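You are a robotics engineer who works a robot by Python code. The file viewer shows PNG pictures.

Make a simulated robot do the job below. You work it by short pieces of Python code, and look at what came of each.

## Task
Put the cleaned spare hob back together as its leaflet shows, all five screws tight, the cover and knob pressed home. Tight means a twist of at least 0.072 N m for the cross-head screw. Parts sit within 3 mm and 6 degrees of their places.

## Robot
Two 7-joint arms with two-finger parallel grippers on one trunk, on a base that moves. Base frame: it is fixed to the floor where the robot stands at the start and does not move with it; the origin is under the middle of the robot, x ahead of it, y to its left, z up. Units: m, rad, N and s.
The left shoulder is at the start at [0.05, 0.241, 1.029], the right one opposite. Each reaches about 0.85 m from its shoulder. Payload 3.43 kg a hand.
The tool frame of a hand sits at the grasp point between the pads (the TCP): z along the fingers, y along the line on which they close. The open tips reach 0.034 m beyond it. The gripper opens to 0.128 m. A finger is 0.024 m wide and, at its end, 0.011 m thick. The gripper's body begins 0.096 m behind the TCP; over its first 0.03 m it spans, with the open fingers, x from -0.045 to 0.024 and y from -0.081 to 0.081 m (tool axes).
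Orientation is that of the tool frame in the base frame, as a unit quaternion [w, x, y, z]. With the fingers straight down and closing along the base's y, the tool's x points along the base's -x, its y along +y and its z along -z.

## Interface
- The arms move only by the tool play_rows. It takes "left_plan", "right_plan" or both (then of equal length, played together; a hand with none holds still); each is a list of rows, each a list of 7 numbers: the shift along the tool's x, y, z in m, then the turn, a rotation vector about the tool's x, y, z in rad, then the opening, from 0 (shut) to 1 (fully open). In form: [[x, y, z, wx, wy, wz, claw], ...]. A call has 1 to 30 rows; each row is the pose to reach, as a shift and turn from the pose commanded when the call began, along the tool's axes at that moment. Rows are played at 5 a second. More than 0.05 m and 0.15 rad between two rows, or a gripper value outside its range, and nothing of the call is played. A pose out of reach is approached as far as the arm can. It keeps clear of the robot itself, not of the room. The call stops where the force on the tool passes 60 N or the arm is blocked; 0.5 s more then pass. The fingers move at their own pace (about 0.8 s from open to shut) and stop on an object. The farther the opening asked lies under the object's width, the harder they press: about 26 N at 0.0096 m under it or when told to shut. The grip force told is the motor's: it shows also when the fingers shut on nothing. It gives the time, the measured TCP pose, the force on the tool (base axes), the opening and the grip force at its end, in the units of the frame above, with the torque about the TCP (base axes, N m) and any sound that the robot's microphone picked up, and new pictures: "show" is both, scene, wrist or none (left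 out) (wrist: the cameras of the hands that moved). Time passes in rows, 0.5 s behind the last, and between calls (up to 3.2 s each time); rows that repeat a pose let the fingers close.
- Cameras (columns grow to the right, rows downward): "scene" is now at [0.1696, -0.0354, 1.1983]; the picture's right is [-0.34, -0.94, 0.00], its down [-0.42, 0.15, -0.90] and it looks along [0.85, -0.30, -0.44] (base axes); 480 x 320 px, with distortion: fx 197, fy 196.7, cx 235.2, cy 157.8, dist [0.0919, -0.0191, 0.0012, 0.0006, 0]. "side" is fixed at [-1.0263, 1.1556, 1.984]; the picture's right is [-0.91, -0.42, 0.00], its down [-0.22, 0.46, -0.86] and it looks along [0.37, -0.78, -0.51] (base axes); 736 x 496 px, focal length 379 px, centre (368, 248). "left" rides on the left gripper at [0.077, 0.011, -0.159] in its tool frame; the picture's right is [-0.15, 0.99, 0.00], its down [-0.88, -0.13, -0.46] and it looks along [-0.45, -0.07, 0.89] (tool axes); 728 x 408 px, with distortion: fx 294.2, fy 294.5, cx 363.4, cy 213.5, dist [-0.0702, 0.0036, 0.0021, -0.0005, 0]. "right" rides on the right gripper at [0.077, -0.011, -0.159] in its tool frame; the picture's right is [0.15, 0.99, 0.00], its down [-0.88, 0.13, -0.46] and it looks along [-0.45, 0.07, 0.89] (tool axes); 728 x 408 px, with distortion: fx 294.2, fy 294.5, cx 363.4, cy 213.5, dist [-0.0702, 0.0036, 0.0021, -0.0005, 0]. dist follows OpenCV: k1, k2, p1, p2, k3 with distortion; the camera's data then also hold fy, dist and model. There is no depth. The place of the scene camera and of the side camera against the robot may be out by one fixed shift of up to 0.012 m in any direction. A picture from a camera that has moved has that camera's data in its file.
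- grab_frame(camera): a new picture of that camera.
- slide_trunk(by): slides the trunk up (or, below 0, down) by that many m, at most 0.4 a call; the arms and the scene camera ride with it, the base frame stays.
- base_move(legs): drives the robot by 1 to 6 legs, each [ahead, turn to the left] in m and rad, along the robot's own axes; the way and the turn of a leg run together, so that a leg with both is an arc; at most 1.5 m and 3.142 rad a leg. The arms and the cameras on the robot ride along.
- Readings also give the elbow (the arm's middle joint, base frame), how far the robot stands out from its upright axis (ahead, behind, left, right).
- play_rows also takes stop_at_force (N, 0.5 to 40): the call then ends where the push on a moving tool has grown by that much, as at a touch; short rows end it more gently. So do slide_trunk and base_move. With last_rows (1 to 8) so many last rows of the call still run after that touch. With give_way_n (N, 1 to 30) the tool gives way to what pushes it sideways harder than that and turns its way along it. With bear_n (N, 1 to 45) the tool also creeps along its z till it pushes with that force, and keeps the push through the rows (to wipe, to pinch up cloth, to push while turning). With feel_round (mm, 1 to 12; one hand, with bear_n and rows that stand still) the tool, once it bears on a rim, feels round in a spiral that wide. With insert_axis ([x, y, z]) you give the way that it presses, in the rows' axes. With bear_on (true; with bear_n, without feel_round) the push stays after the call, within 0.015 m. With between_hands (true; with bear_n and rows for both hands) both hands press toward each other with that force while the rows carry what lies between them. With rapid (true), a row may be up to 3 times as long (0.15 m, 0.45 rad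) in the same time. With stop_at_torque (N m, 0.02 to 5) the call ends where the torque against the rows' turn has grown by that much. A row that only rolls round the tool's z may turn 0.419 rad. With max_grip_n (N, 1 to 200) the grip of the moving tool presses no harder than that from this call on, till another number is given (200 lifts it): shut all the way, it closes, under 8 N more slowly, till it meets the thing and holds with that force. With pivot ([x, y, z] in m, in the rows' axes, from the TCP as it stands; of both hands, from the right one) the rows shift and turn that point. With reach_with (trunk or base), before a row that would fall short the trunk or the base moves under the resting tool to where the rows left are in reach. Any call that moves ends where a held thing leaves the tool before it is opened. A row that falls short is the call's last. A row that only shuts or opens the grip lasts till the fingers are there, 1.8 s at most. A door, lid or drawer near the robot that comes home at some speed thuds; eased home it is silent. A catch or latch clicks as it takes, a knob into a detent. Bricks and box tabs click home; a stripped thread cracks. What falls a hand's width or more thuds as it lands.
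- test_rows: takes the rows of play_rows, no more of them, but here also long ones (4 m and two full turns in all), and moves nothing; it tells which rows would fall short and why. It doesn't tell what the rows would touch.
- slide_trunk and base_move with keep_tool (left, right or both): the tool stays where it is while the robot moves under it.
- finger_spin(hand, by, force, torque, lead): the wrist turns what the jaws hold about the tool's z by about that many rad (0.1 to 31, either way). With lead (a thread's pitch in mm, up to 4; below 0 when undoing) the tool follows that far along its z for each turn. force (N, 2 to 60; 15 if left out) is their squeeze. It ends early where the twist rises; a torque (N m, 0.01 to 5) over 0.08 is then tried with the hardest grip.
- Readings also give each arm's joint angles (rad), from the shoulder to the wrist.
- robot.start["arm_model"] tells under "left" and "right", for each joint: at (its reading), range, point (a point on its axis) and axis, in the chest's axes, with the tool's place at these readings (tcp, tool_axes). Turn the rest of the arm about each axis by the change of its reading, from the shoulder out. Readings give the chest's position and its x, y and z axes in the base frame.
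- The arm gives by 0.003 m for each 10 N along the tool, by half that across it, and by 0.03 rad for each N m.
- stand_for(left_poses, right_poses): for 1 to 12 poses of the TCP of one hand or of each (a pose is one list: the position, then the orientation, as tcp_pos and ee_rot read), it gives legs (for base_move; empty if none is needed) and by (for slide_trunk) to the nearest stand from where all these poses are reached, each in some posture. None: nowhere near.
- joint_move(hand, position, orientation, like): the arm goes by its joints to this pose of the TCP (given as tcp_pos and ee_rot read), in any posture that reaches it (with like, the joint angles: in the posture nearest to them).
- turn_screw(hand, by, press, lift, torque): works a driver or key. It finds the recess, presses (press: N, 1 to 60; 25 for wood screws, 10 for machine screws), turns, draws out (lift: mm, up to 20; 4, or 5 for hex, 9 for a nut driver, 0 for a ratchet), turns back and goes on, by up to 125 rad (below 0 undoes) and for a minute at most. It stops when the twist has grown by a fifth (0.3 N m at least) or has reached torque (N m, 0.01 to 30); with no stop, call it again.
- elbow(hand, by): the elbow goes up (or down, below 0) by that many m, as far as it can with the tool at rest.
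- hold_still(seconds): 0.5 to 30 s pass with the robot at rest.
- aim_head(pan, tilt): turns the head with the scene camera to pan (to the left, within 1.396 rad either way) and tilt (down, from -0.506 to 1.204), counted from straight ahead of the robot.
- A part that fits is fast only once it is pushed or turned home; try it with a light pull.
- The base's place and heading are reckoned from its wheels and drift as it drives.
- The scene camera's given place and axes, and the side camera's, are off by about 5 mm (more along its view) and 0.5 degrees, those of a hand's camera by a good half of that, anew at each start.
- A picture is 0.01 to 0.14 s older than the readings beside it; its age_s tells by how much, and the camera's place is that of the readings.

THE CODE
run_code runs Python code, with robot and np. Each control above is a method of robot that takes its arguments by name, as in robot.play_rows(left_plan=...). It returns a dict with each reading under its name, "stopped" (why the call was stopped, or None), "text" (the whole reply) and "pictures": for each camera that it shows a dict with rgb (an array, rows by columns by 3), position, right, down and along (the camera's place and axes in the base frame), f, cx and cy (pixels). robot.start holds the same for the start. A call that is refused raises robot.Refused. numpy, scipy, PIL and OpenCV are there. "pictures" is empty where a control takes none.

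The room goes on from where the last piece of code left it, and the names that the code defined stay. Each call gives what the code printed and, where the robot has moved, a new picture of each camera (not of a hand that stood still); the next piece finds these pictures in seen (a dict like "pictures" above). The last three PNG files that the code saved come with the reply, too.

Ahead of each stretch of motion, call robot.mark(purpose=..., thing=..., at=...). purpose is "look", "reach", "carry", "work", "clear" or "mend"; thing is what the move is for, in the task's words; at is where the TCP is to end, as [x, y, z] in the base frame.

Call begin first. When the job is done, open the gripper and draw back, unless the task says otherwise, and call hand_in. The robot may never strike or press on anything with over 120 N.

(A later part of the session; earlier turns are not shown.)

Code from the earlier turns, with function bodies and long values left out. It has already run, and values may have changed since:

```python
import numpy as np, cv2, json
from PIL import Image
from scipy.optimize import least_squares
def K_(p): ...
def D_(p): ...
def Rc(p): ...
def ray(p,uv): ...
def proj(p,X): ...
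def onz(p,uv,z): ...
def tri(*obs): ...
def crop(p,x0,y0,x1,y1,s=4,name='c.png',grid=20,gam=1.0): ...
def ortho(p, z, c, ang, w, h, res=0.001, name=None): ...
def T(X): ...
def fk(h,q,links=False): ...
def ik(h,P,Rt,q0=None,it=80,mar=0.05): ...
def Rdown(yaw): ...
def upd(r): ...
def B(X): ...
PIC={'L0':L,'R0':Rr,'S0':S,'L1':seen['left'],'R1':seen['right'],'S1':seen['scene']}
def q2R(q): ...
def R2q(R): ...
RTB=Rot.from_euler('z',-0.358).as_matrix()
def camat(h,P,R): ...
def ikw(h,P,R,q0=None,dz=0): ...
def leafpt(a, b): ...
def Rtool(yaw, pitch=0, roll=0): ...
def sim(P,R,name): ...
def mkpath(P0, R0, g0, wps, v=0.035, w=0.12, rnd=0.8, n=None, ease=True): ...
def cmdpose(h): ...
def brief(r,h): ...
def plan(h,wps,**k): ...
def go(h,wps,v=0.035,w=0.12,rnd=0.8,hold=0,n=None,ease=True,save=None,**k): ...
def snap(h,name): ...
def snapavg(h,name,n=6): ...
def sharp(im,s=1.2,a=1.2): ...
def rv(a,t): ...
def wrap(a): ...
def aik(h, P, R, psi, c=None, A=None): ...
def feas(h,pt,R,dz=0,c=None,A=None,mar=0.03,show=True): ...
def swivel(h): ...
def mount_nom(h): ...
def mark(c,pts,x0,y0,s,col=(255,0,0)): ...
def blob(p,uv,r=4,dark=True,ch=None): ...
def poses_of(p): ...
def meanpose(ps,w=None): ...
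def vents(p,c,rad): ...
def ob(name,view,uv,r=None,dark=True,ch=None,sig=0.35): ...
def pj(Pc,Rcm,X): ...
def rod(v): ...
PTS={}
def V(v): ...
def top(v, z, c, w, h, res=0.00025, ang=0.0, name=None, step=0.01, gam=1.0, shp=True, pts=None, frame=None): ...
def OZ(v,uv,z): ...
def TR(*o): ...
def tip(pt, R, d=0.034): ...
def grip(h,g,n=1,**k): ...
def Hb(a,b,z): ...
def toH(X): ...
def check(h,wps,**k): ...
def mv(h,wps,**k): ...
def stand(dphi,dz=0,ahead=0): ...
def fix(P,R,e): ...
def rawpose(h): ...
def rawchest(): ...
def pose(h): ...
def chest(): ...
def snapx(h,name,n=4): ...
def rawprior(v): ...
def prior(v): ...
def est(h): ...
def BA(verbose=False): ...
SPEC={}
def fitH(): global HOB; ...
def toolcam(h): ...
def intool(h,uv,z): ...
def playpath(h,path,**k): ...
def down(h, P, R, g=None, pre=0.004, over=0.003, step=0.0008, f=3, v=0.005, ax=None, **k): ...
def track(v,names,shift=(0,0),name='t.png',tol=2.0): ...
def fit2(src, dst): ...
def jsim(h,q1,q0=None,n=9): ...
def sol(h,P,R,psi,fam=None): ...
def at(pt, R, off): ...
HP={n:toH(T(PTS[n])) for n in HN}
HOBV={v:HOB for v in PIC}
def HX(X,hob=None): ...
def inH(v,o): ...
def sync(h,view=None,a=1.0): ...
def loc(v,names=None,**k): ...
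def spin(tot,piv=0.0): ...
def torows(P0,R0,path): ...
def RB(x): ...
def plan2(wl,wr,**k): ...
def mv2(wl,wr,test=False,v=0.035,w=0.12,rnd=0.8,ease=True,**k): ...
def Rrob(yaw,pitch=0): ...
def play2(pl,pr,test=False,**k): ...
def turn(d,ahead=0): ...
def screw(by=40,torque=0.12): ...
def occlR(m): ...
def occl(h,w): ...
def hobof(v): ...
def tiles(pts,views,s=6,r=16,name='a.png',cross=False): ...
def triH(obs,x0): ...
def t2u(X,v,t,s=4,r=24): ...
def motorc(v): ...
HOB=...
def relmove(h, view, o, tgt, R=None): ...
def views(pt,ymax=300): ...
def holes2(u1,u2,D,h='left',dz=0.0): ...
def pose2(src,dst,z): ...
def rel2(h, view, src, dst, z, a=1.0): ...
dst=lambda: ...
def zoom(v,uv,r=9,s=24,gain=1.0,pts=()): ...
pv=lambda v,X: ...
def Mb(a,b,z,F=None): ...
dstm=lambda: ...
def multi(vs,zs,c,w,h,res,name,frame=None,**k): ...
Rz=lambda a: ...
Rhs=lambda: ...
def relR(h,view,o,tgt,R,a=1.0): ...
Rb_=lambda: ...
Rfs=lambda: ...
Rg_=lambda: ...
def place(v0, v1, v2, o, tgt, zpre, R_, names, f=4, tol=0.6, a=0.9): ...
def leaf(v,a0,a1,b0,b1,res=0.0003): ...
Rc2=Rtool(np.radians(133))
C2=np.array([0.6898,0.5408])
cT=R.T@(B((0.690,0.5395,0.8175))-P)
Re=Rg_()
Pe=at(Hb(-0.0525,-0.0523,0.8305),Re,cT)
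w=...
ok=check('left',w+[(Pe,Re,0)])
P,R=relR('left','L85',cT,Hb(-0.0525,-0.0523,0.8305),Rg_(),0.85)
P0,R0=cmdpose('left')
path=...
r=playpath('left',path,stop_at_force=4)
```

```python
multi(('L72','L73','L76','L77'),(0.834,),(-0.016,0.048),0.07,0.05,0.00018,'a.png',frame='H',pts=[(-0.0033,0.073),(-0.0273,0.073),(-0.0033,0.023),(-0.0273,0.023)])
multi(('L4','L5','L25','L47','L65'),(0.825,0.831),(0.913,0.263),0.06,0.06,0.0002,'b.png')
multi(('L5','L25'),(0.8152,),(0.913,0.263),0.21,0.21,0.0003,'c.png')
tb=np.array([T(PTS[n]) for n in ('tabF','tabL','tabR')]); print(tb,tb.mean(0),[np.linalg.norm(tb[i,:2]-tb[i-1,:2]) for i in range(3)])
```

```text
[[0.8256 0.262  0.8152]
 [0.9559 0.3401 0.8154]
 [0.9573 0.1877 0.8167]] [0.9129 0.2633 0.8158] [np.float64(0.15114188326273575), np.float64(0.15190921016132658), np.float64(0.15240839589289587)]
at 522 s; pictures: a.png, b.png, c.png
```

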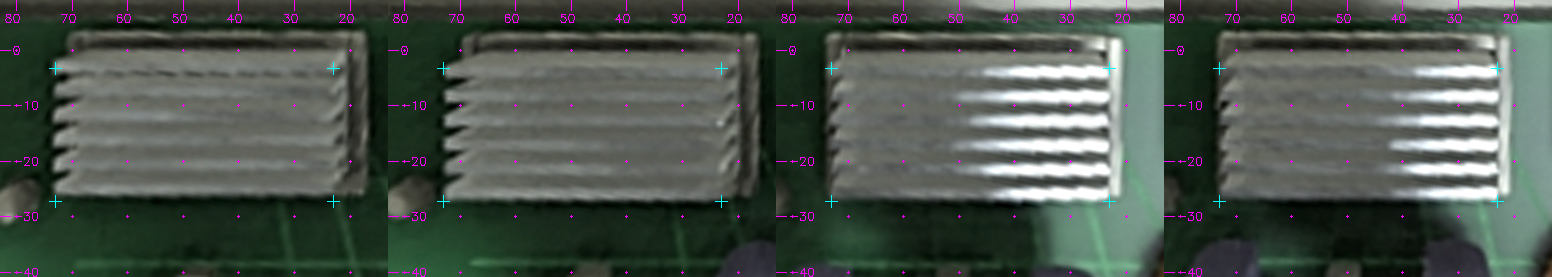

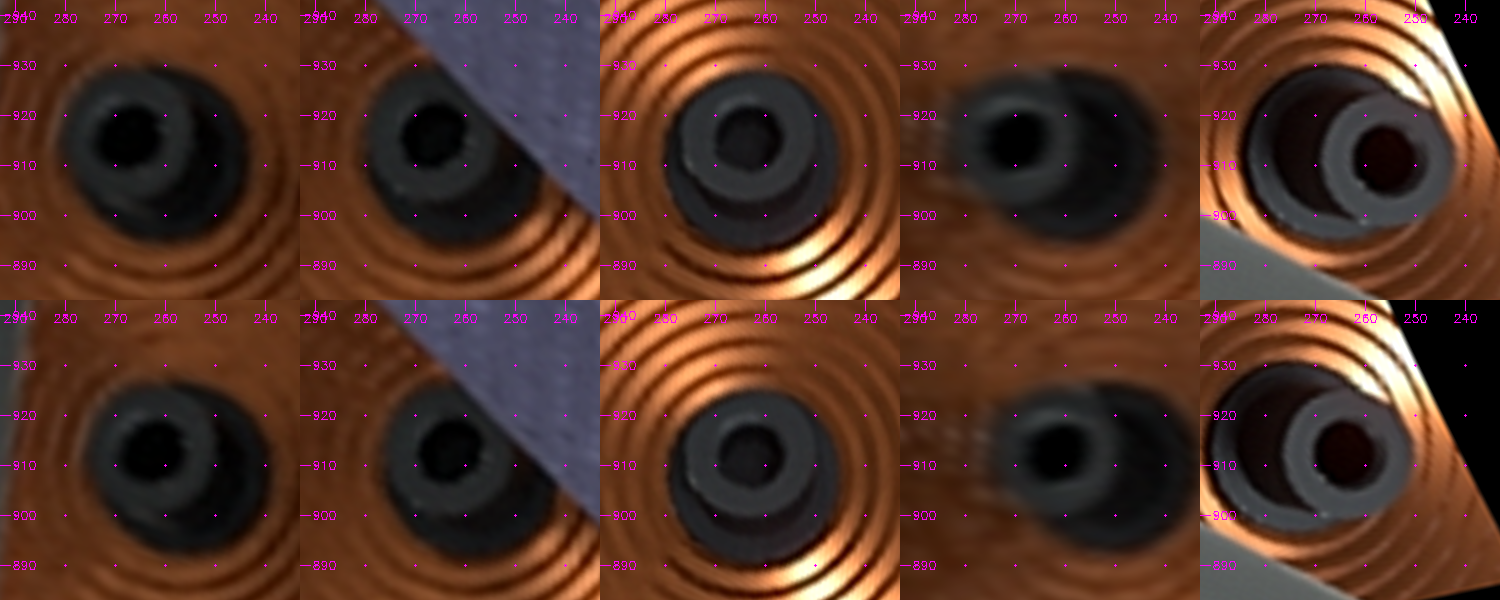

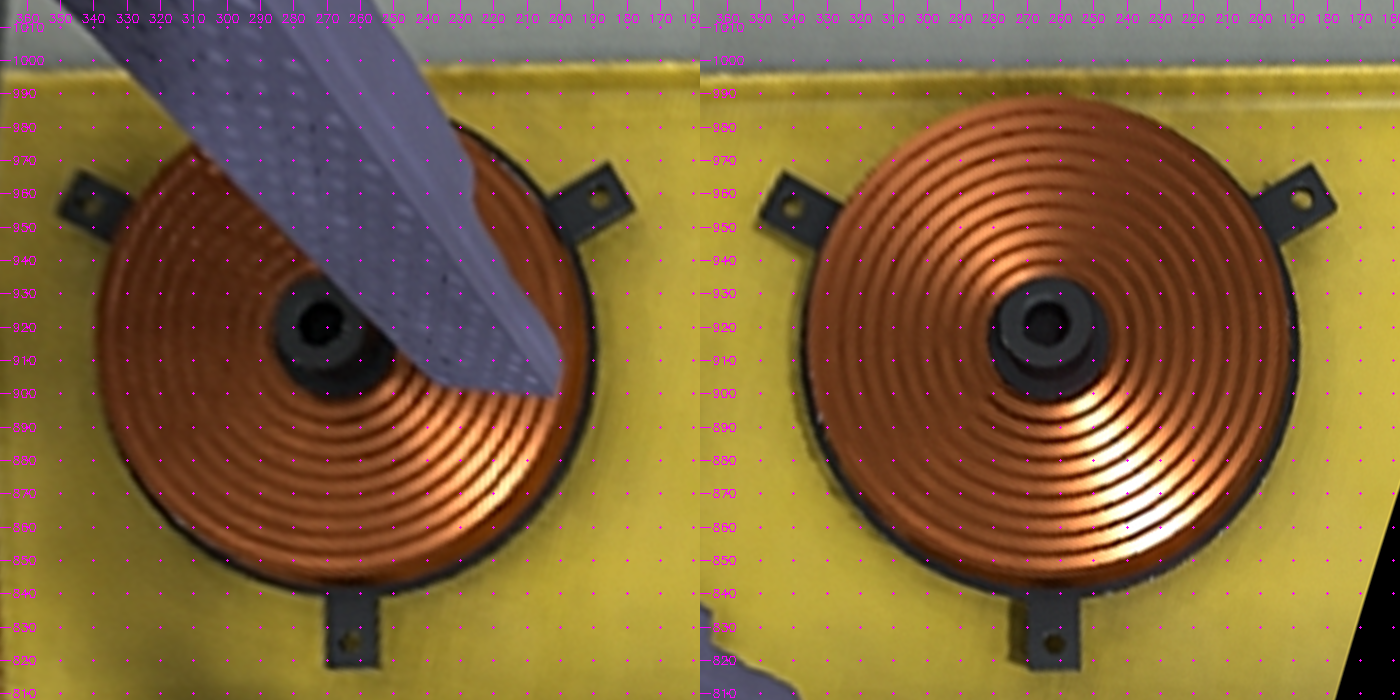

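```python
CO=np.array([0.9128,0.2632]); Rco=Rtool(np.pi+0.012); sync('left','L86'); P0,R0=cmdpose('left')
w=[(P0+[0,0,0.07],R0,0.17),(tip((0.735,-0.14,0.915),Rtool(1.65)),Rtool(1.65),0.2),(tip((0.88,0.19,0.90),Rtool(2.95)),Rtool(2.95),0.29),(tip((*CO,0.88),Rco),Rco,0.29),(tip((*CO,0.846),Rco),Rco,0.29)]
ok=check('left',w+[(tip((*CO,0.824),Rco),Rco,0.29)]); print(ok)
if ok:
    robot.mark(purpose='clear',thing='second capacitor',at=(P0+[0,0,0.07]).tolist())
    r=grip('left',0.17)
    robot.mark(purpose='reach',thing='coil',at=tip((*CO,0.825),Rco).tolist())
    r=mv('left',w); snapx('left','L87'); P,R=prior('L87'); print(T(P+0.034*R[:,2]))
    track('L87',['tabL','tabR'])
    multi(('L87',),(0.8305,),CO,0.07,0.07,0.0001,'a.png',pts=[CO])
```

```text
True
left T [ 0.7013 -0.2316  0.8577] z [ 0.007  0.002 -1.   ] xang 1.258 F [-0.3396 -0.2338  0.2   ] M [-0.01, -0.02, -0.01] w 0.0213 gf 0.1 q [0.967, 0.641, -1.059, 1.529, -2.056, 1.656, -0.255]
  stopped: None | left joints allow a turn about the tool's z of: [2.793, -3.491]
left T [0.9124 0.2636 0.8812] z [ 0.004  0.003 -1.   ] xang -3.131 F [-0.2931 -0.6435 -0.2   ] M [0.01, 0.0, -0.02] w 0.0362 gf 0.0 q [0.572, 1.775, -1.18, 1.304, -1.208, 1.056, 0.375]
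  stopped: None | left joints allow a turn about the tool's z of: [3.316, -2.618]
  err mm [-0.4  0.4  1.2] rot [ 0.0027 -0.0036 -0.0016]
[0.9123 0.2627 0.8469]
L87 {'tabL': (0.1, 0.9), 'tabR': (-0.5, -0.2)}
at 527 s; pictures: scene, left, side, t.png, a.png
```

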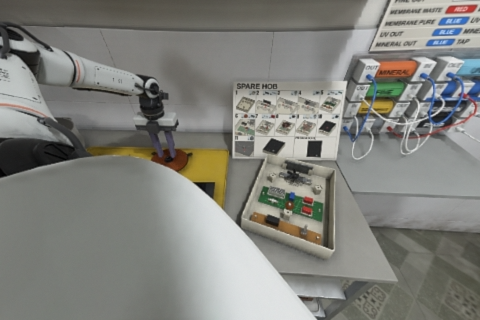

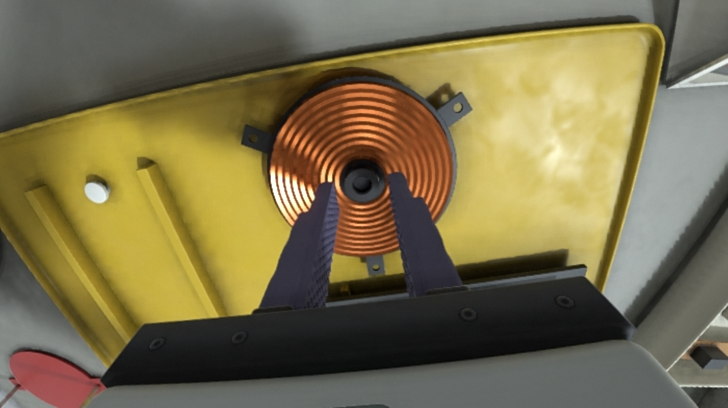

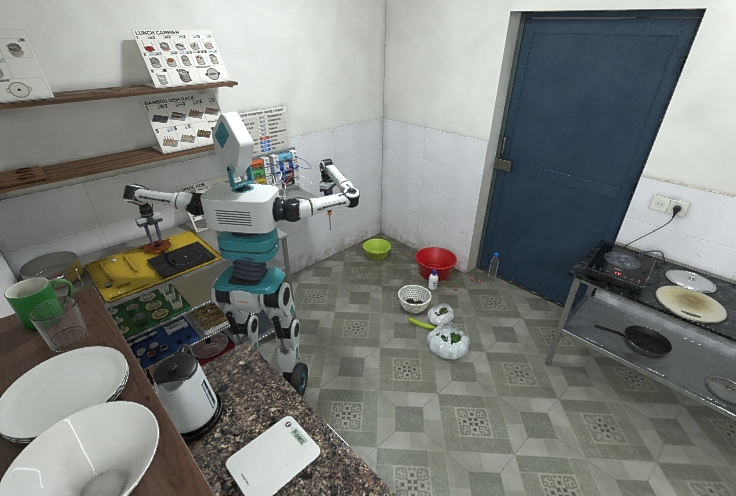

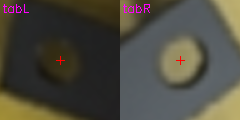

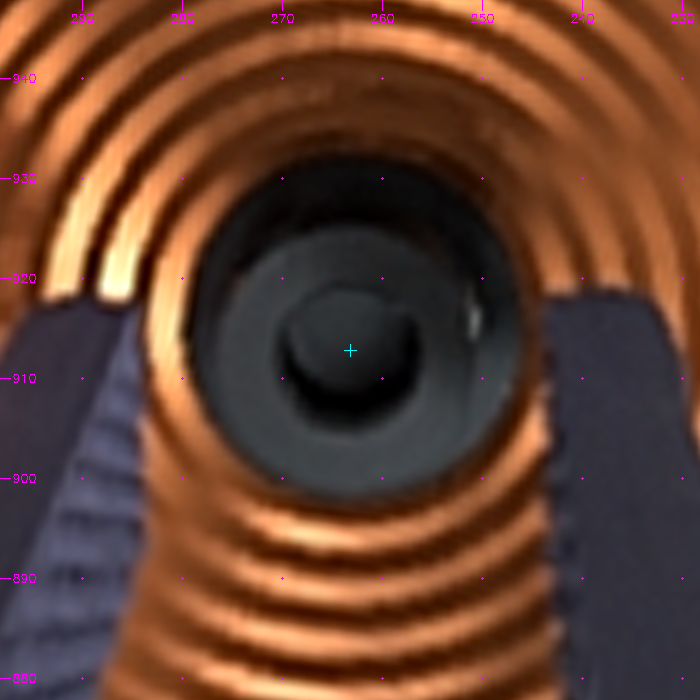

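```python
sync('left',None,0.7)
r=down('left',tip((0.9126,0.2633,0.8245),Rco),Rco,0.28,pre=0.002,over=0.002,step=0.001,f=3,v=0.005)
r=grip('left',0.0,n=2,max_grip_n=200); snapx('left','L88'); P,R=prior('L88'); print(T(P+0.034*R[:,2]))
tabs=('tabL','tabR','tabF'); uu=[proj(V('L88'),PTS[n])[0] for n in tabs]; print(uu)
Image.fromarray(np.hstack([zoom('L88',u,r=14,s=16,gain=1.8) for u in uu])).save('a.png')
```

```text
left T [0.9143 0.2628 0.8589] z [ 0.006  0.001 -1.   ] xang -3.131 F [-0.4555  1.2176 -0.1   ] M [-0.03, 0.0, 0.01] w 0.0362 gf 0.0 q [0.555, 1.733, -1.203, 1.267, -1.203, 1.016, 0.361]
  stopped: stopped in row 9 (left hand): the force on the tool changed by as much as was asked; the commanded pose now lies on the row's line, as far along as the tool got | left joints allow a turn about the tool's z of: [3.316, -2.618] / stopped in row 9 (left hand): the force on the tool changed by as much as was asked; the commanded pose now lies on the row's line, as far along as the tool got
left T [0.9144 0.2628 0.859 ] z [ 0.006  0.001 -1.   ] xang -3.131 F [0.0586 0.1287 0.8   ] M [0.03, -0.06, 0.06] w 0.0256 gf 26.0 q [0.555, 1.733, -1.203, 1.267, -1.203, 1.016, 0.363]
  stopped: None | left joints allow a turn about the tool's z of: [3.316, -2.618]
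[0.9143 0.2629 0.8255]
[array([243.9816, 146.4387]), array([467.415, 114.464]), array([377.3194, 282.2301])]
at 531 s; pictures: scene, left, side, a.png
```

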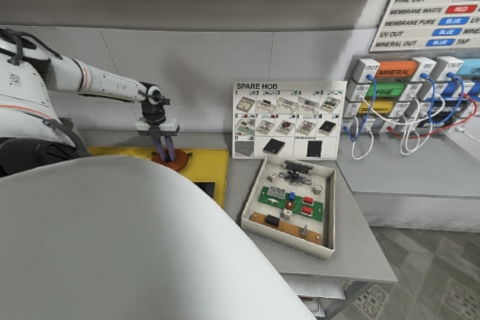

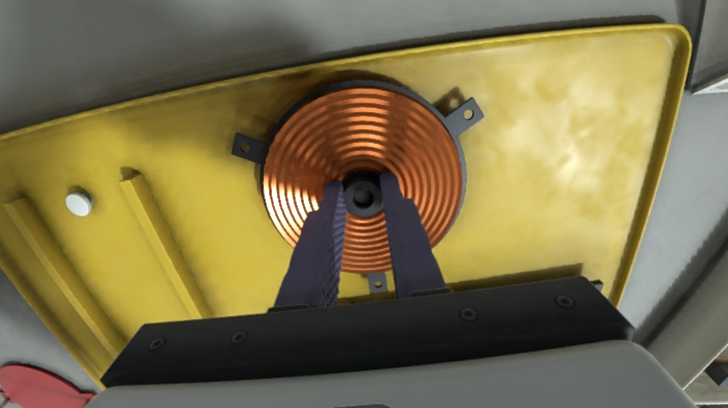

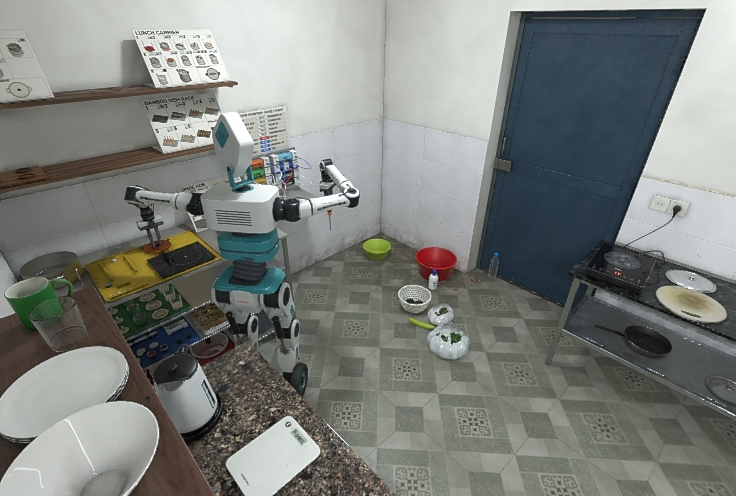

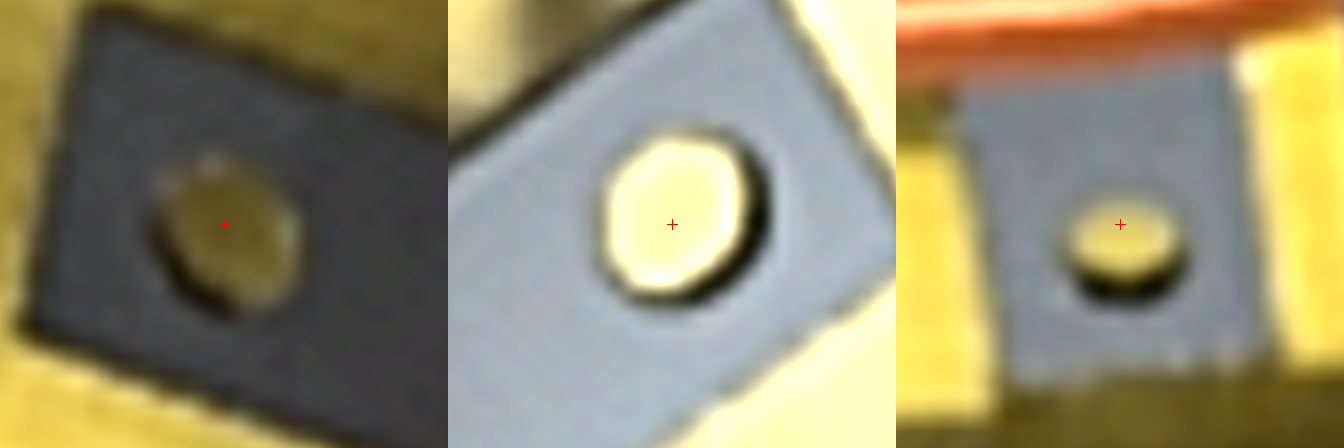

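```python
TABH=np.array([[0.044,0.0762,0],[0.044,-0.0762,0],[-0.088,0,0]])
def coilpose(uv,z0,sig=0.02):
    tc=toolcam('left')
    def X(x): return np.array([x[0],x[1],x[2]])+(rod(x[3:6])@np.diag([1.,-1,-1])@TABH.T).T
    s=least_squares(lambda x:np.r_[(proj(tc,X(x))-np.array(uv)).ravel()/0.3,x[3:5]/sig,(x[2]-z0)/0.002],[0,0,z0,0,0,0],x_scale=1e-3)
    print('coil',s.x.round(4),'res',s.fun.round(1)); return X(s.x)
coT=coilpose([(243.9,147.3),(468.3,114.1),(377.6,284.0)],0.0439); print(coT)
dstc=lambda:[Hb(*HP[n]) for n in ('postL','postR','postF')]
Pe,Re,ae=pose2(coT,dstc(),0.839); print(T(Pe),ae)
P0,R0=cmdpose('left')
w=[(P0+[0,0,0.065],R0,0),(B((0.885,0.20,0.942)),Rtool(3.1),0),(B((0.785,-0.12,0.945)),Rtool(2.86),0),(Pe+[0,0,0.055],Re,0),(Pe+[0,0,0.018],Re,0)]
ok=check('left',w+[(Pe,Re,0)],v=0.025); print(ok)
if ok:
    robot.mark(purpose='carry',thing='coil',at=Pe.tolist())
    r=mv('left',w,v=0.025); snapx('left','L89')
    Image.fromarray(np.hstack([zoom('L89',u,r=24,s=10,gain=1.3,pts=[pv('L89',HP[n])]) for u,n in zip([(243.9,147.3),(468.3,114.1),(377.6,284.0)],('postL','postR','postF'))])).save('a.png')
```

```text
coil [-0.0018 -0.      0.0427  0.0003  0.0004  0.    ] res [ 0.  -0.1 -0.1  0.1  0.1 -0.   0.   0.  -0.6]
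[[ 0.0422 -0.0762  0.0426]
 [ 0.0422  0.0762  0.0427]
 [-0.0898 -0.      0.0427]]
[ 0.7688 -0.1994  0.8817] 2.825578067225806
True
left T [ 0.7686 -0.2005  0.8999] z [-0.006 -0.004 -1.   ] xang 2.828 F [ 0.878   0.2217 -3.2   ] M [0.01, -0.01, 0.0] w 0.0256 gf 25.6 q [1.005, 0.742, -0.942, 1.464, -1.998, 1.726, 1.133]
  stopped: None | left joints allow a turn about the tool's z of: [4.189, -2.094]
  err mm [-0.2 -1.1  0.2] rot [-0.0041  0.0059  0.002 ]
at 537 s; pictures: scene, left, side, a.png
```

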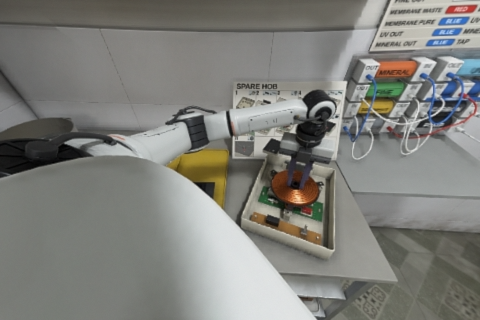

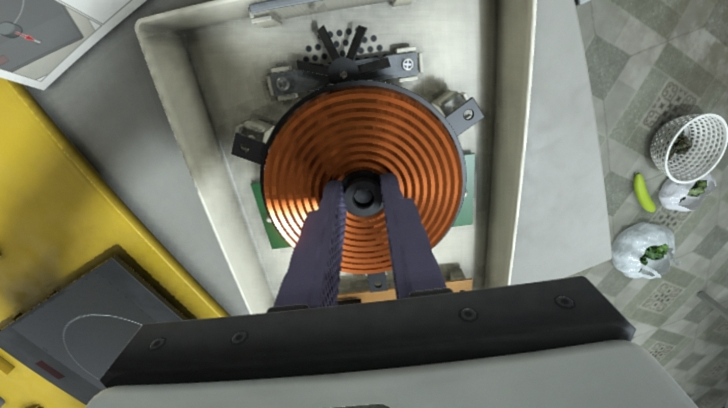

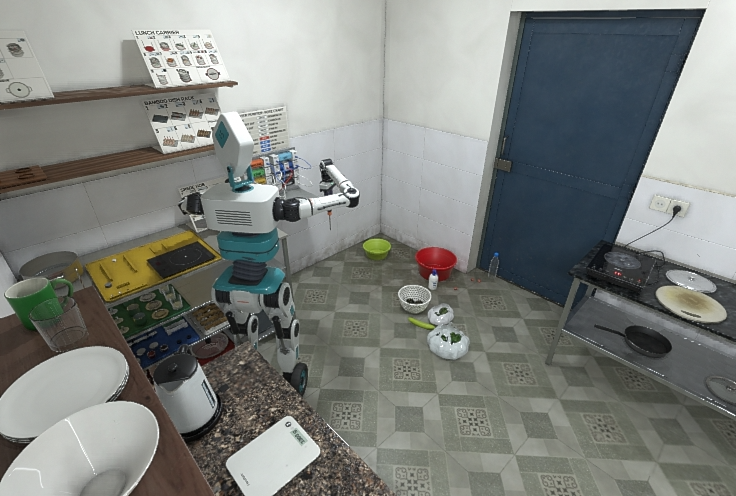

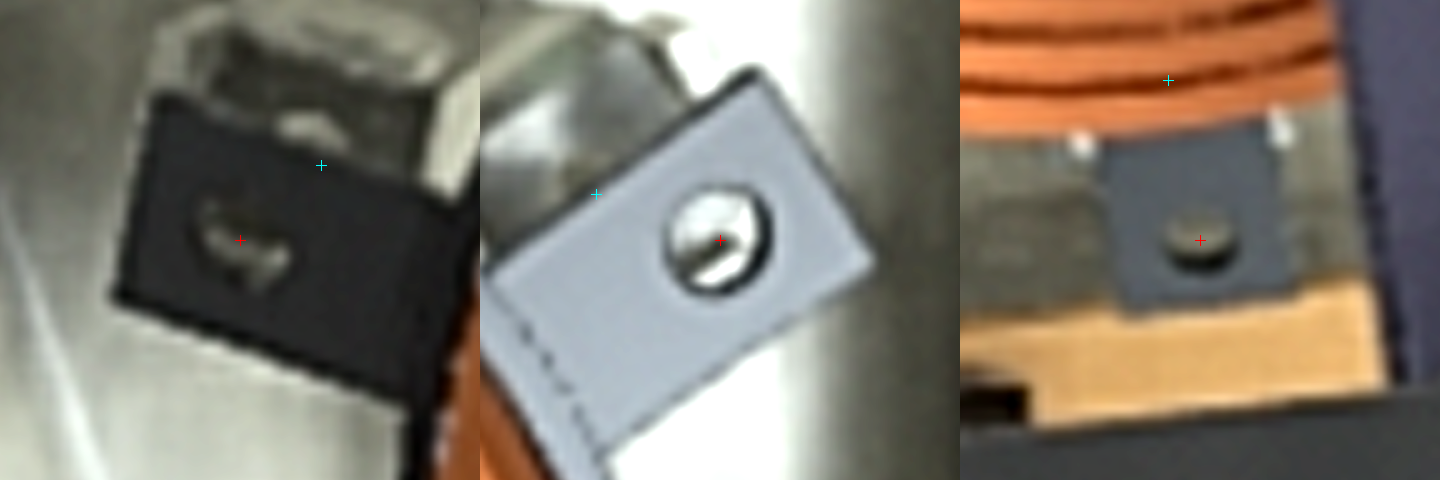

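```python
multi(('L62','L63','L67','L89'),(0.8235,),(0.078,0.046),0.03,0.03,0.0001,'a.png',frame='H',pts=[(0.078,0.046)])
multi(('L62','L63','L67','L89'),(0.8235,),(0.078,-0.046),0.03,0.03,0.0001,'b.png',frame='H',pts=[(0.078,-0.046)])
HOBV['L89']=HOB
multi(('L67','L89'),(0.8082,),(0.10,0),0.08,0.04,0.0001,'c.png',frame='H',pts=[HP['vent0'],HP['vent5']])
```

```text
at 537 s; pictures: a.png, b.png, c.png
```

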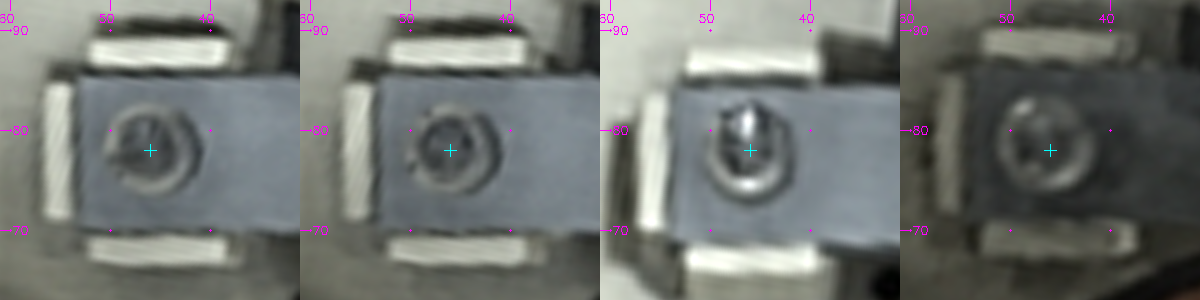

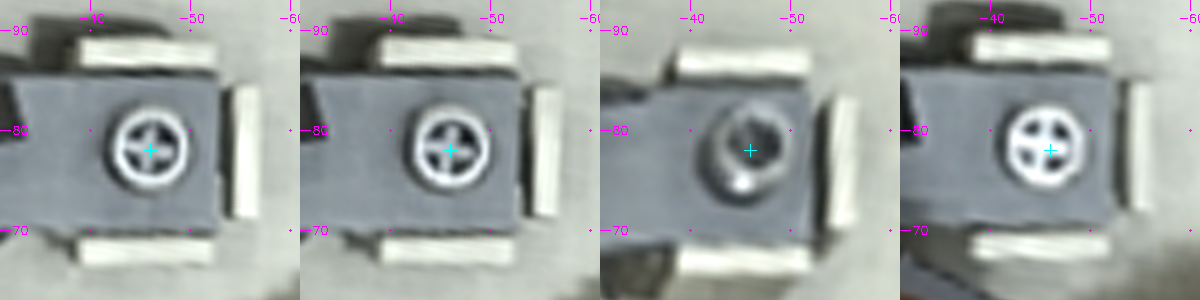

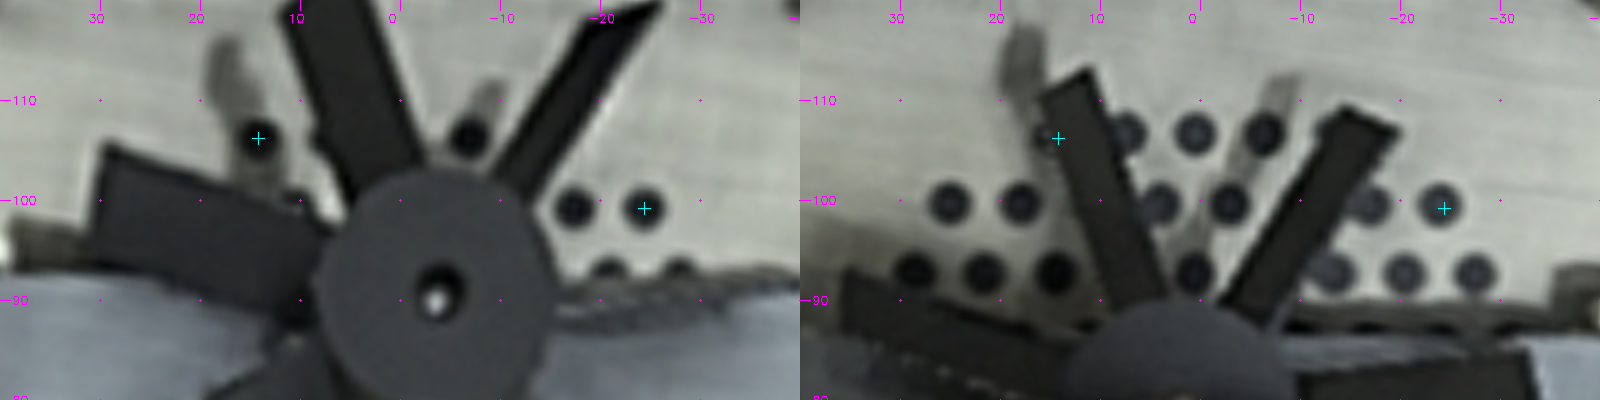

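```python
def orthoH(v,X,w,res,hob):
    o,t=hob; c=HX(np.array(X),hob)[0]; p=V(v); return cv2.cvtColor(ortho(p,X[2],c[:2],t-0.358,w,w,res),cv2.COLOR_RGB2GRAY).astype(np.float32)
def tm(v,ref,X,w=0.024,m=0.004,res=0.0001):
    a=orthoH(ref,X,w,res,hobof(ref)); b=orthoH(v,X,w+2*m,res,HOB); hp=lambda x:x-cv2.GaussianBlur(x,(0,0),25)
    c=cv2.matchTemplate(hp(b),hp(a),cv2.TM_CCOEFF_NORMED); _,s,_,(x,y)=cv2.minMaxLoc(c); d=np.array([(c.shape[0]-1)/2-y,(c.shape[1]-1)/2-x,0])*res
    return proj(V(v),HX(np.array(X)+d))[0],d[:2]*1000,s
HP['gL']=np.array([0.078,0.046,0.8225]);HP['gR']=np.array([0.078,-0.046,0.8225])
for n,x in dict(v6=(0.0992,0.0246),v7=(0.0922,0.028),v8=(0.0922,-0.028),v9=(0.1062,0.0001)).items(): HP[n]=np.array([*x,0.8082]); SPEC[n]=SPEC['vent5']
def loc2(v,names,refs):
    man={}
    for n,ref in refs.items():
        u,d,s=tm(v,ref,HP[n]); print(n,d.round(2),round(s,2))
        if s>0.5: man[n]=u
    loc(v,names=names,man=man)
loc2('L89',['v6','v7','v8','v9','vent5'],{'gL':'L63','gR':'L63'})
print([inH('L89',x).round(1) for x in coT])
```

```text
gL [0.8 0.6] 0.67
gR [0.3 0.6] 0.89
L89 hob moved [ 0.5  0.7 -4. ] view [-0. -0. -0.] res [0.  1.1 0.9 0.2 0.2 0.5 0.3] HOB [ 0.7676 -0.1981] -0.32
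[array([ 43. ,  74. , 857.2]), array([ 44. , -78.4, 858.2]), array([-88.5,  -3. , 858.2])]
at 537 s; pictures: t.png
```

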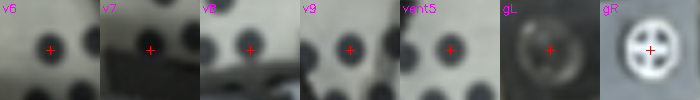

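```python
P,R=rel2('left','L89',coT,dstc(),0.8485,0.9)
r=mv('left',[(P,R,0)],v=0.002,stop_at_force=4); snapx('left','L90'); loc2('L90',['v6','v9','vent5'],{'gL':'L63','gR':'L63'})
print([inH('L90',x).round(1) for x in coT])
UT=[(243.9,147.3),(468.3,114.1),(377.6,284.0)]
Image.fromarray(np.hstack([zoom('L90',u,r=24,s=10,gain=1.3,pts=[pv('L90',HP[n])]) for u,n in zip(UT,('postL','postR','postF'))])).save('a.png')
```

```text
left T [ 0.7694 -0.1961  0.8917] z [-0.     0.004 -1.   ] xang 2.821 F [-0.6785  0.3868 -4.3   ] M [0.01, 0.02, -0.01] w 0.0256 gf 25.8 q [0.991, 0.747, -0.949, 1.463, -2.007, 1.712, 1.124]
  stopped: None | left joints allow a turn about the tool's z of: [4.189, -2.094]
  err mm [-0.3  1.4  1.3] rot [-0.001   0.0052  0.0018]
gL [ 0.1 -0.4] 0.71
gR [-0.1 -0.5] 0.87
L90 hob moved [-0.2 -0.3 -1. ] view [ 0.  0. -0.] res [0.3 0.1 0.1 0.3 0.1] HOB [ 0.7674 -0.1984] -0.321
[array([ 43.2,  78.4, 849.8]), array([ 43.5, -74. , 849.6]), array([-88.6,   2. , 849.9])]
at 538 s; pictures: scene, left, side, t.png, a.png
```

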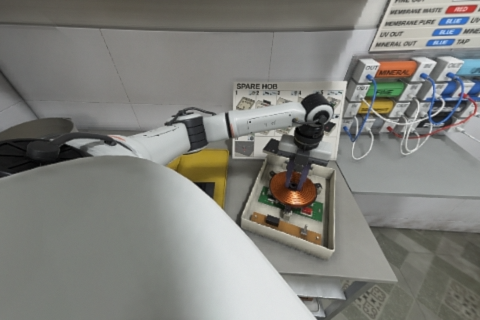

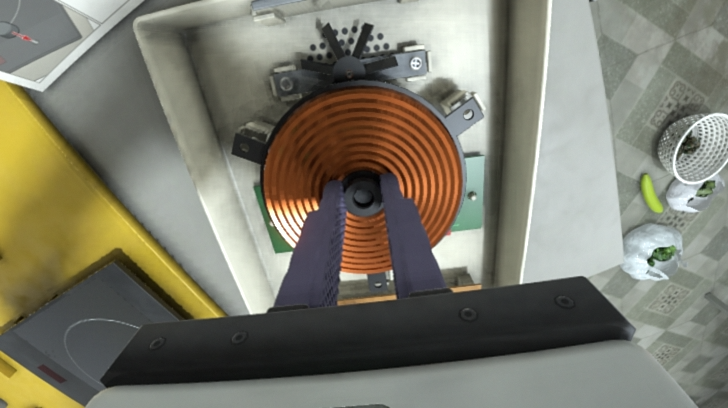

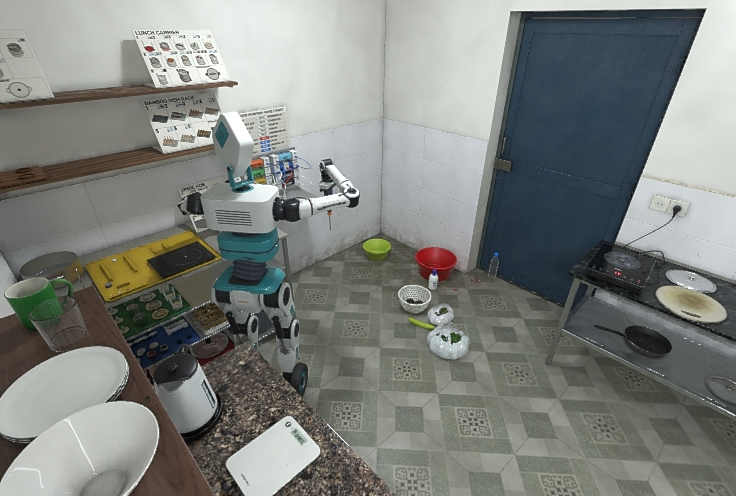

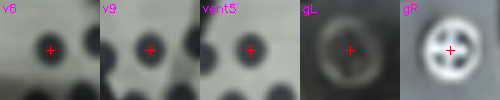

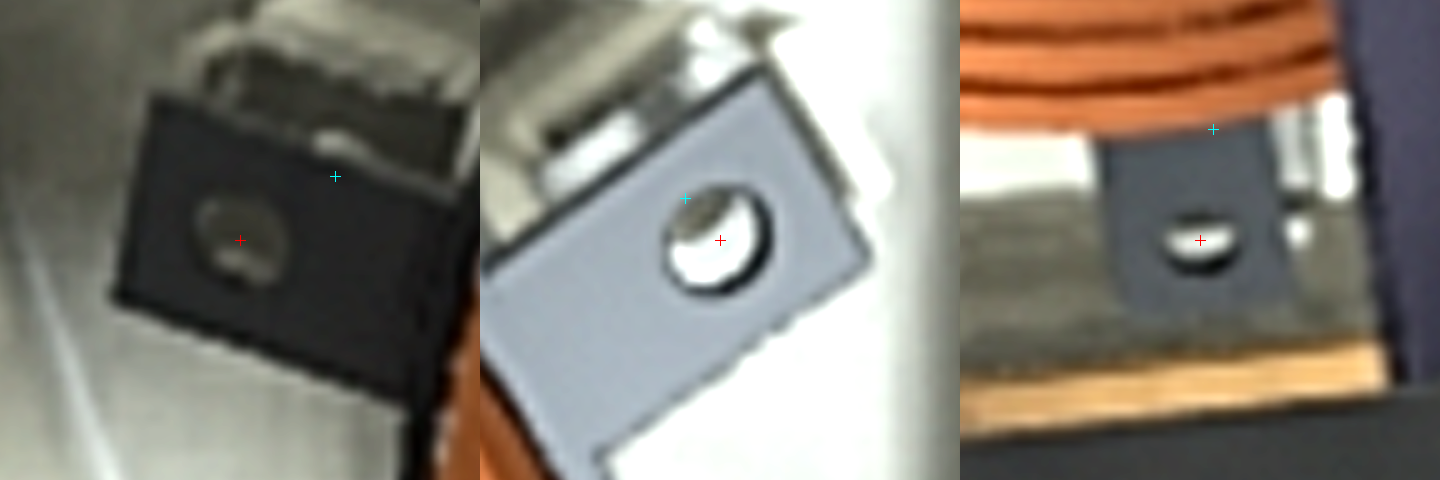

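```python
P,R=rel2('left','L90',coT,dstc(),0.8455,0.75)
r=mv('left',[(P,R,0)],v=0.0015,stop_at_force=4); snapx('left','L91'); loc2('L91',['v6','v9','vent5'],{'gL':'L63','gR':'L63'})
print([inH('L91',x).round(1) for x in coT])
Image.fromarray(np.hstack([zoom('L91',u,r=24,s=10,gain=1.3,pts=[pv('L91',HP[n])]) for u,n in zip(UT,('postL','postR','postF'))])).save('a.png')
```

```text
left T [ 0.7694 -0.1996  0.8875] z [-0.     0.002 -1.   ] xang 2.821 F [ 1.0768 -0.0242 -3.    ] M [-0.02, -0.01, -0.01] w 0.0256 gf 26.4 q [0.991, 0.737, -0.955, 1.445, -2.014, 1.703, 1.117]
  stopped: None | left joints allow a turn about the tool's z of: [4.189, -2.094]
  err mm [-0.1 -0.1  0.9] rot [-0.0006  0.0047  0.0028]
gL [0.2 0.4] 0.63
gR [0.1 0.2] 0.86
L91 hob moved [0.1 0.3 0. ] view [-0.  -0.  -0.1] res [0.3 0.1 0.  0.3 0.1] HOB [ 0.7676 -0.1981] -0.321
[array([ 44.9,  75.7, 845.5]), array([ 45.2, -76.7, 845.2]), array([-87. ,  -0.7, 845.4])]
at 539 s; pictures: scene, left, side, t.png, a.png
```

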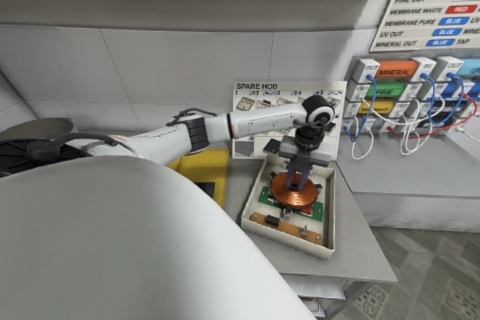

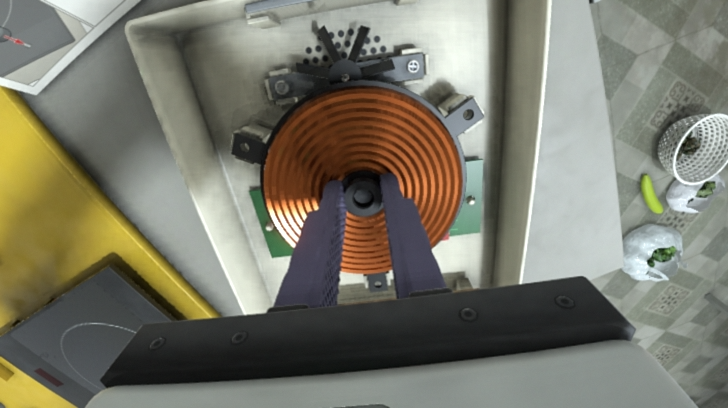

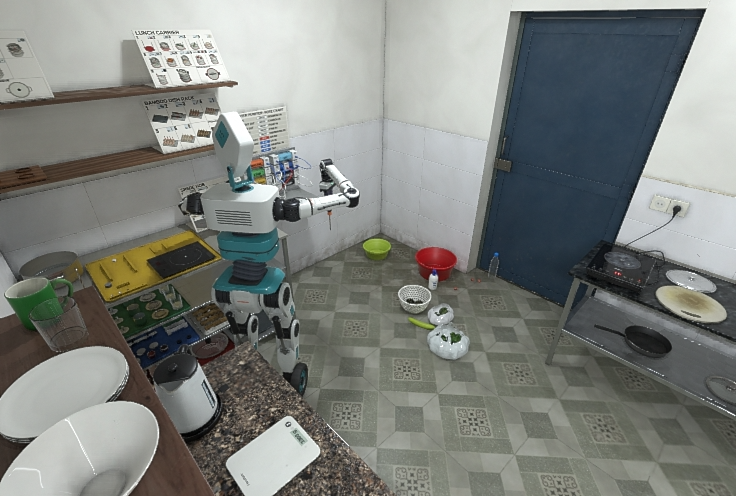

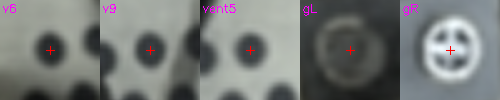

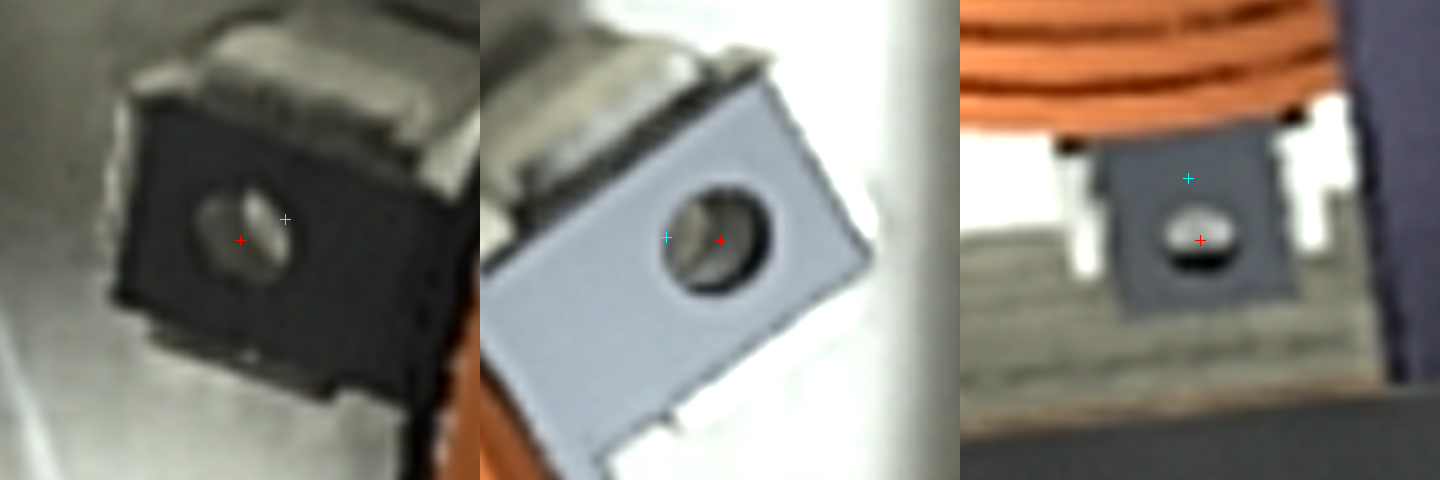

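```python
def halfmove(h,view,pts,dst,z,k=0.5):
    x=np.mean([inH(view,p) for p in pts],0)/1000; d=np.mean([toH(q) for q in dst],0)
    e=np.r_[k*(d[:2]-x[:2]),0]; e=B(Hb(*e))-B(Hb(0,0,0)); Pc,Rcm=cmdpose(h)
    return Pc+e+[0,0,z-x[2]],Rcm,x[2]-z
P,R,hh=halfmove('left','L91',coT,dstc(),0.839)
r=down('left',P,R,0,pre=hh-0.001,over=0.003,step=0.0007,f=5,v=0.002)
snapx('left','L92'); loc2('L92',['v6','v9','vent5'],{'gL':'L63','gR':'L63'})
print([inH('L92',x).round(1) for x in coT])
Image.fromarray(np.hstack([zoom('L92',u,r=24,s=10,gain=1.3,pts=[pv('L92',HP[n])]) for u,n in zip(UT,('postL','postR','postF'))])).save('a.png')
```

```text
left T [ 0.7691 -0.198   0.8812] z [ 0.002  0.002 -1.   ] xang 2.821 F [ 0.0937  0.035  -1.9   ] M [-0.06, 0.04, -0.03] w 0.0256 gf 25.9 q [0.979, 0.737, -0.96, 1.447, -2.019, 1.688, 1.119]
  stopped: stopped in row 13 (left hand): the force on the tool changed by as much as was asked; the commanded pose now lies on the row's line, as far along as the tool got | left joints allow a turn about the tool's z of: [4.189, -2.094] / stopped in row 13 (left hand): the force on the tool changed by as much as was asked; the commanded pose now lies on the row's line, as far along as the tool got
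gL [-0.1  0.1] 0.75
gR [-0.2 -0.2] 0.89
L92 hob moved [-0.2  0.  -0.3] view [ 0.  -0.  -0.2] res [0.3 0.1 0.1 0.3 0.2] HOB [ 0.7673 -0.1981] -0.3213
[array([ 43.5,  76.1, 838.9]), array([ 43.7, -76.3, 838.7]), array([-88.4,  -0.3, 838.7])]
at 543 s; pictures: scene, left, side, t.png, a.png
```

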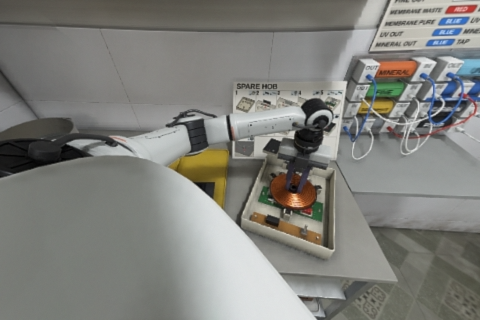

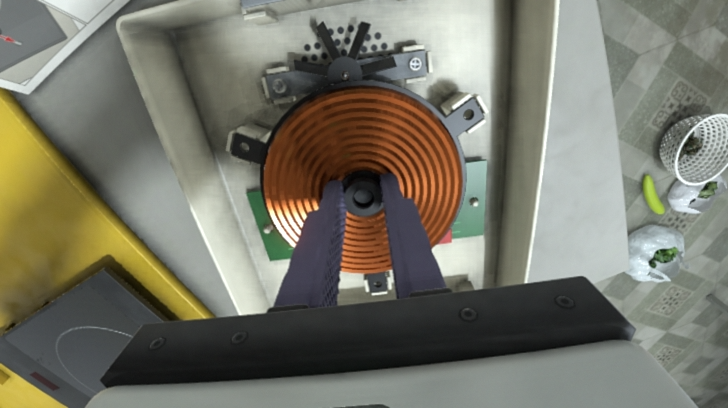

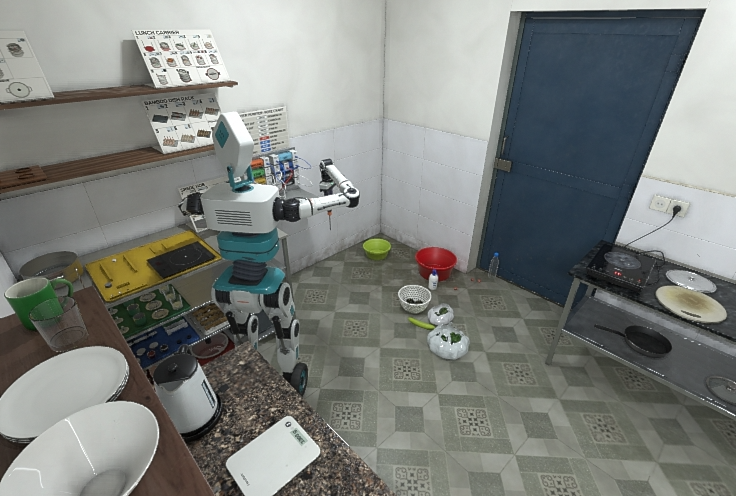

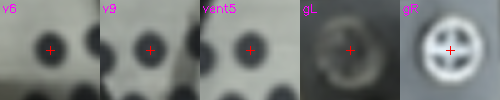

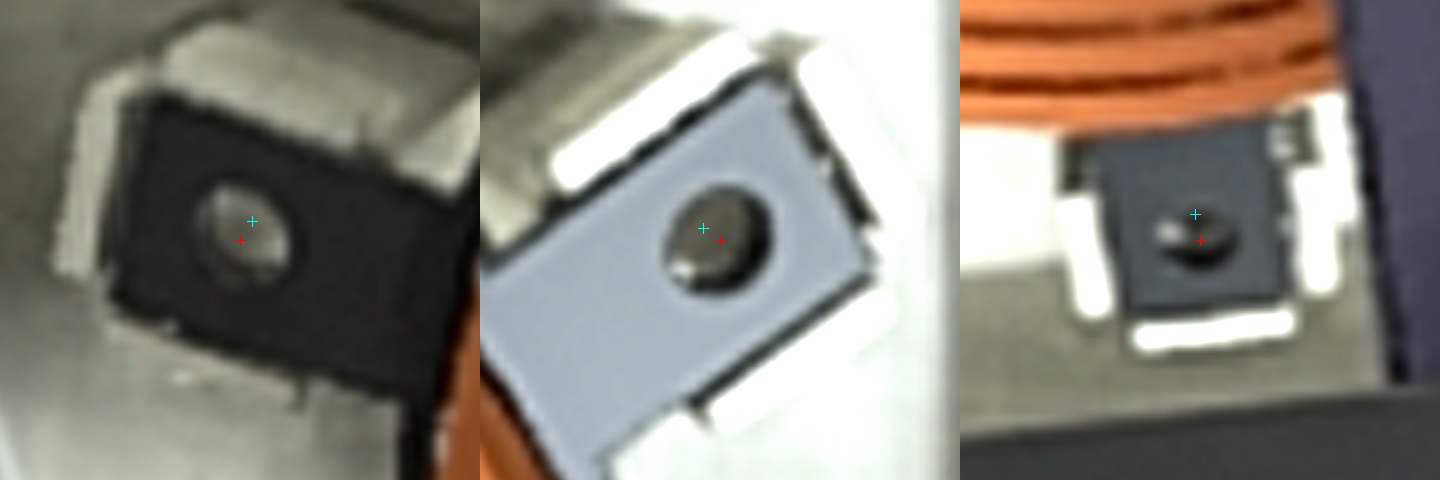

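```python
SE=np.array([0.932,0.495])
def ztile(v,X,r=18,s=9,gain=1.0,pts=()):
    p=V(v); return zoom(v,proj(p,B(X))[0],r=r,s=s,gain=gain,pts=[proj(p,B(q))[0] for q in pts])
Image.fromarray(np.hstack([ztile(v,(*SE,0.807),pts=[(*SE,0.813),(*SE,0.801)]) for v in ('L61','L74','L75','L87','L88')])).save('a.png')
sync('left','L92'); P0,R0=cmdpose('left')
for yaw in (2.82,3.7):
  for pit in (0,0.08,0.15,0.22):
    Rs_=rv(RTB@np.array([np.sin(0.62),-np.cos(0.62),0]),pit)@Rtool(yaw)
    w=[(P0+[0,0,0.05],R0,0.28),(tip((0.79,-0.1,0.91),Rtool(2.85)),Rtool(2.85),0.28),(tip((0.90,0.41,0.885),Rs_),Rs_,0.25),(tip((*SE,0.865),Rs_),Rs_,0.25),(tip((*SE,0.832),Rs_),Rs_,0.25),(tip((*SE,0.811),Rs_),Rs_,0.25)]
    print(yaw,pit,(RTB.T@Rs_[:,2]).round(2),feas('left',T(tip((*SE,0.811),Rs_)),Rs_),check('left',w))
```

```text
TEST 26 left hand would fall short: row 24, 25, 26 (row 24: the arm is stretched; short by 0.027 m and 0.0 rad; no clear posture reaches the last pose from here; it does with the tool turned by [0.401, -0.332, 0.0] rad about the base axes; with reach_with the robot looks for a place from which the rows are in reach)
2.82 0 [ 0.  0. -1.] ...................|.................. False
TEST 26 left hand would fall short: row 25, 26 (row 25: the arm is stretched; short by 0.007 m and 0.0 rad; the last pose is in reach with the trunk moved by -0.05 m; with reach_with the robot looks for a place from which the rows are in reach)
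2.82 0.08 [ 0.07  0.05 -1.  ] ...................|.................. False
2.82 0.15 [ 0.12  0.09 -0.99] B...aaaaaaaaaaaaa..|.aaBBBBBBBB...bbbB True
2.82 0.22 [ 0.18  0.13 -0.98] BBBaaaaaaaaaaaaaa..|.aBBBBBBBBbbbbbbbB True
TEST 26 left hand would fall short: row 24, 25, 26 (row 24: the arm is stretched; short by 0.027 m and 0.0 rad; no clear posture reaches the last pose from here; it does with the tool turned by [0.436, -0.297, 0.0] rad about the base axes; with reach_with the robot looks for a place from which the rows are in reach)
3.7 0 [ 0.  0. -1.] ...................|.................. False
TEST 26 left hand would fall short: row 25, 26 (row 25: the arm is stretched; short by 0.007 m and 0.0 rad; the last pose is in reach with the trunk moved by -0.05 m; with reach_with the robot looks for a place from which the rows are in reach)
3.7 0.08 [ 0.07  0.05 -1.  ] ...................|.................. False
3.7 0.15 [ 0.12  0.09 -0.99] B...aaaaaaaaaaaaa..|.aaBBBBBBBB...bbbB True
3.7 0.22 [ 0.18  0.13 -0.98] BBBaaaaaaaaaaaaaa..|.aBBBBBBBBbbbbbbbB True
at 543 s; pictures: scene, side, a.png
```

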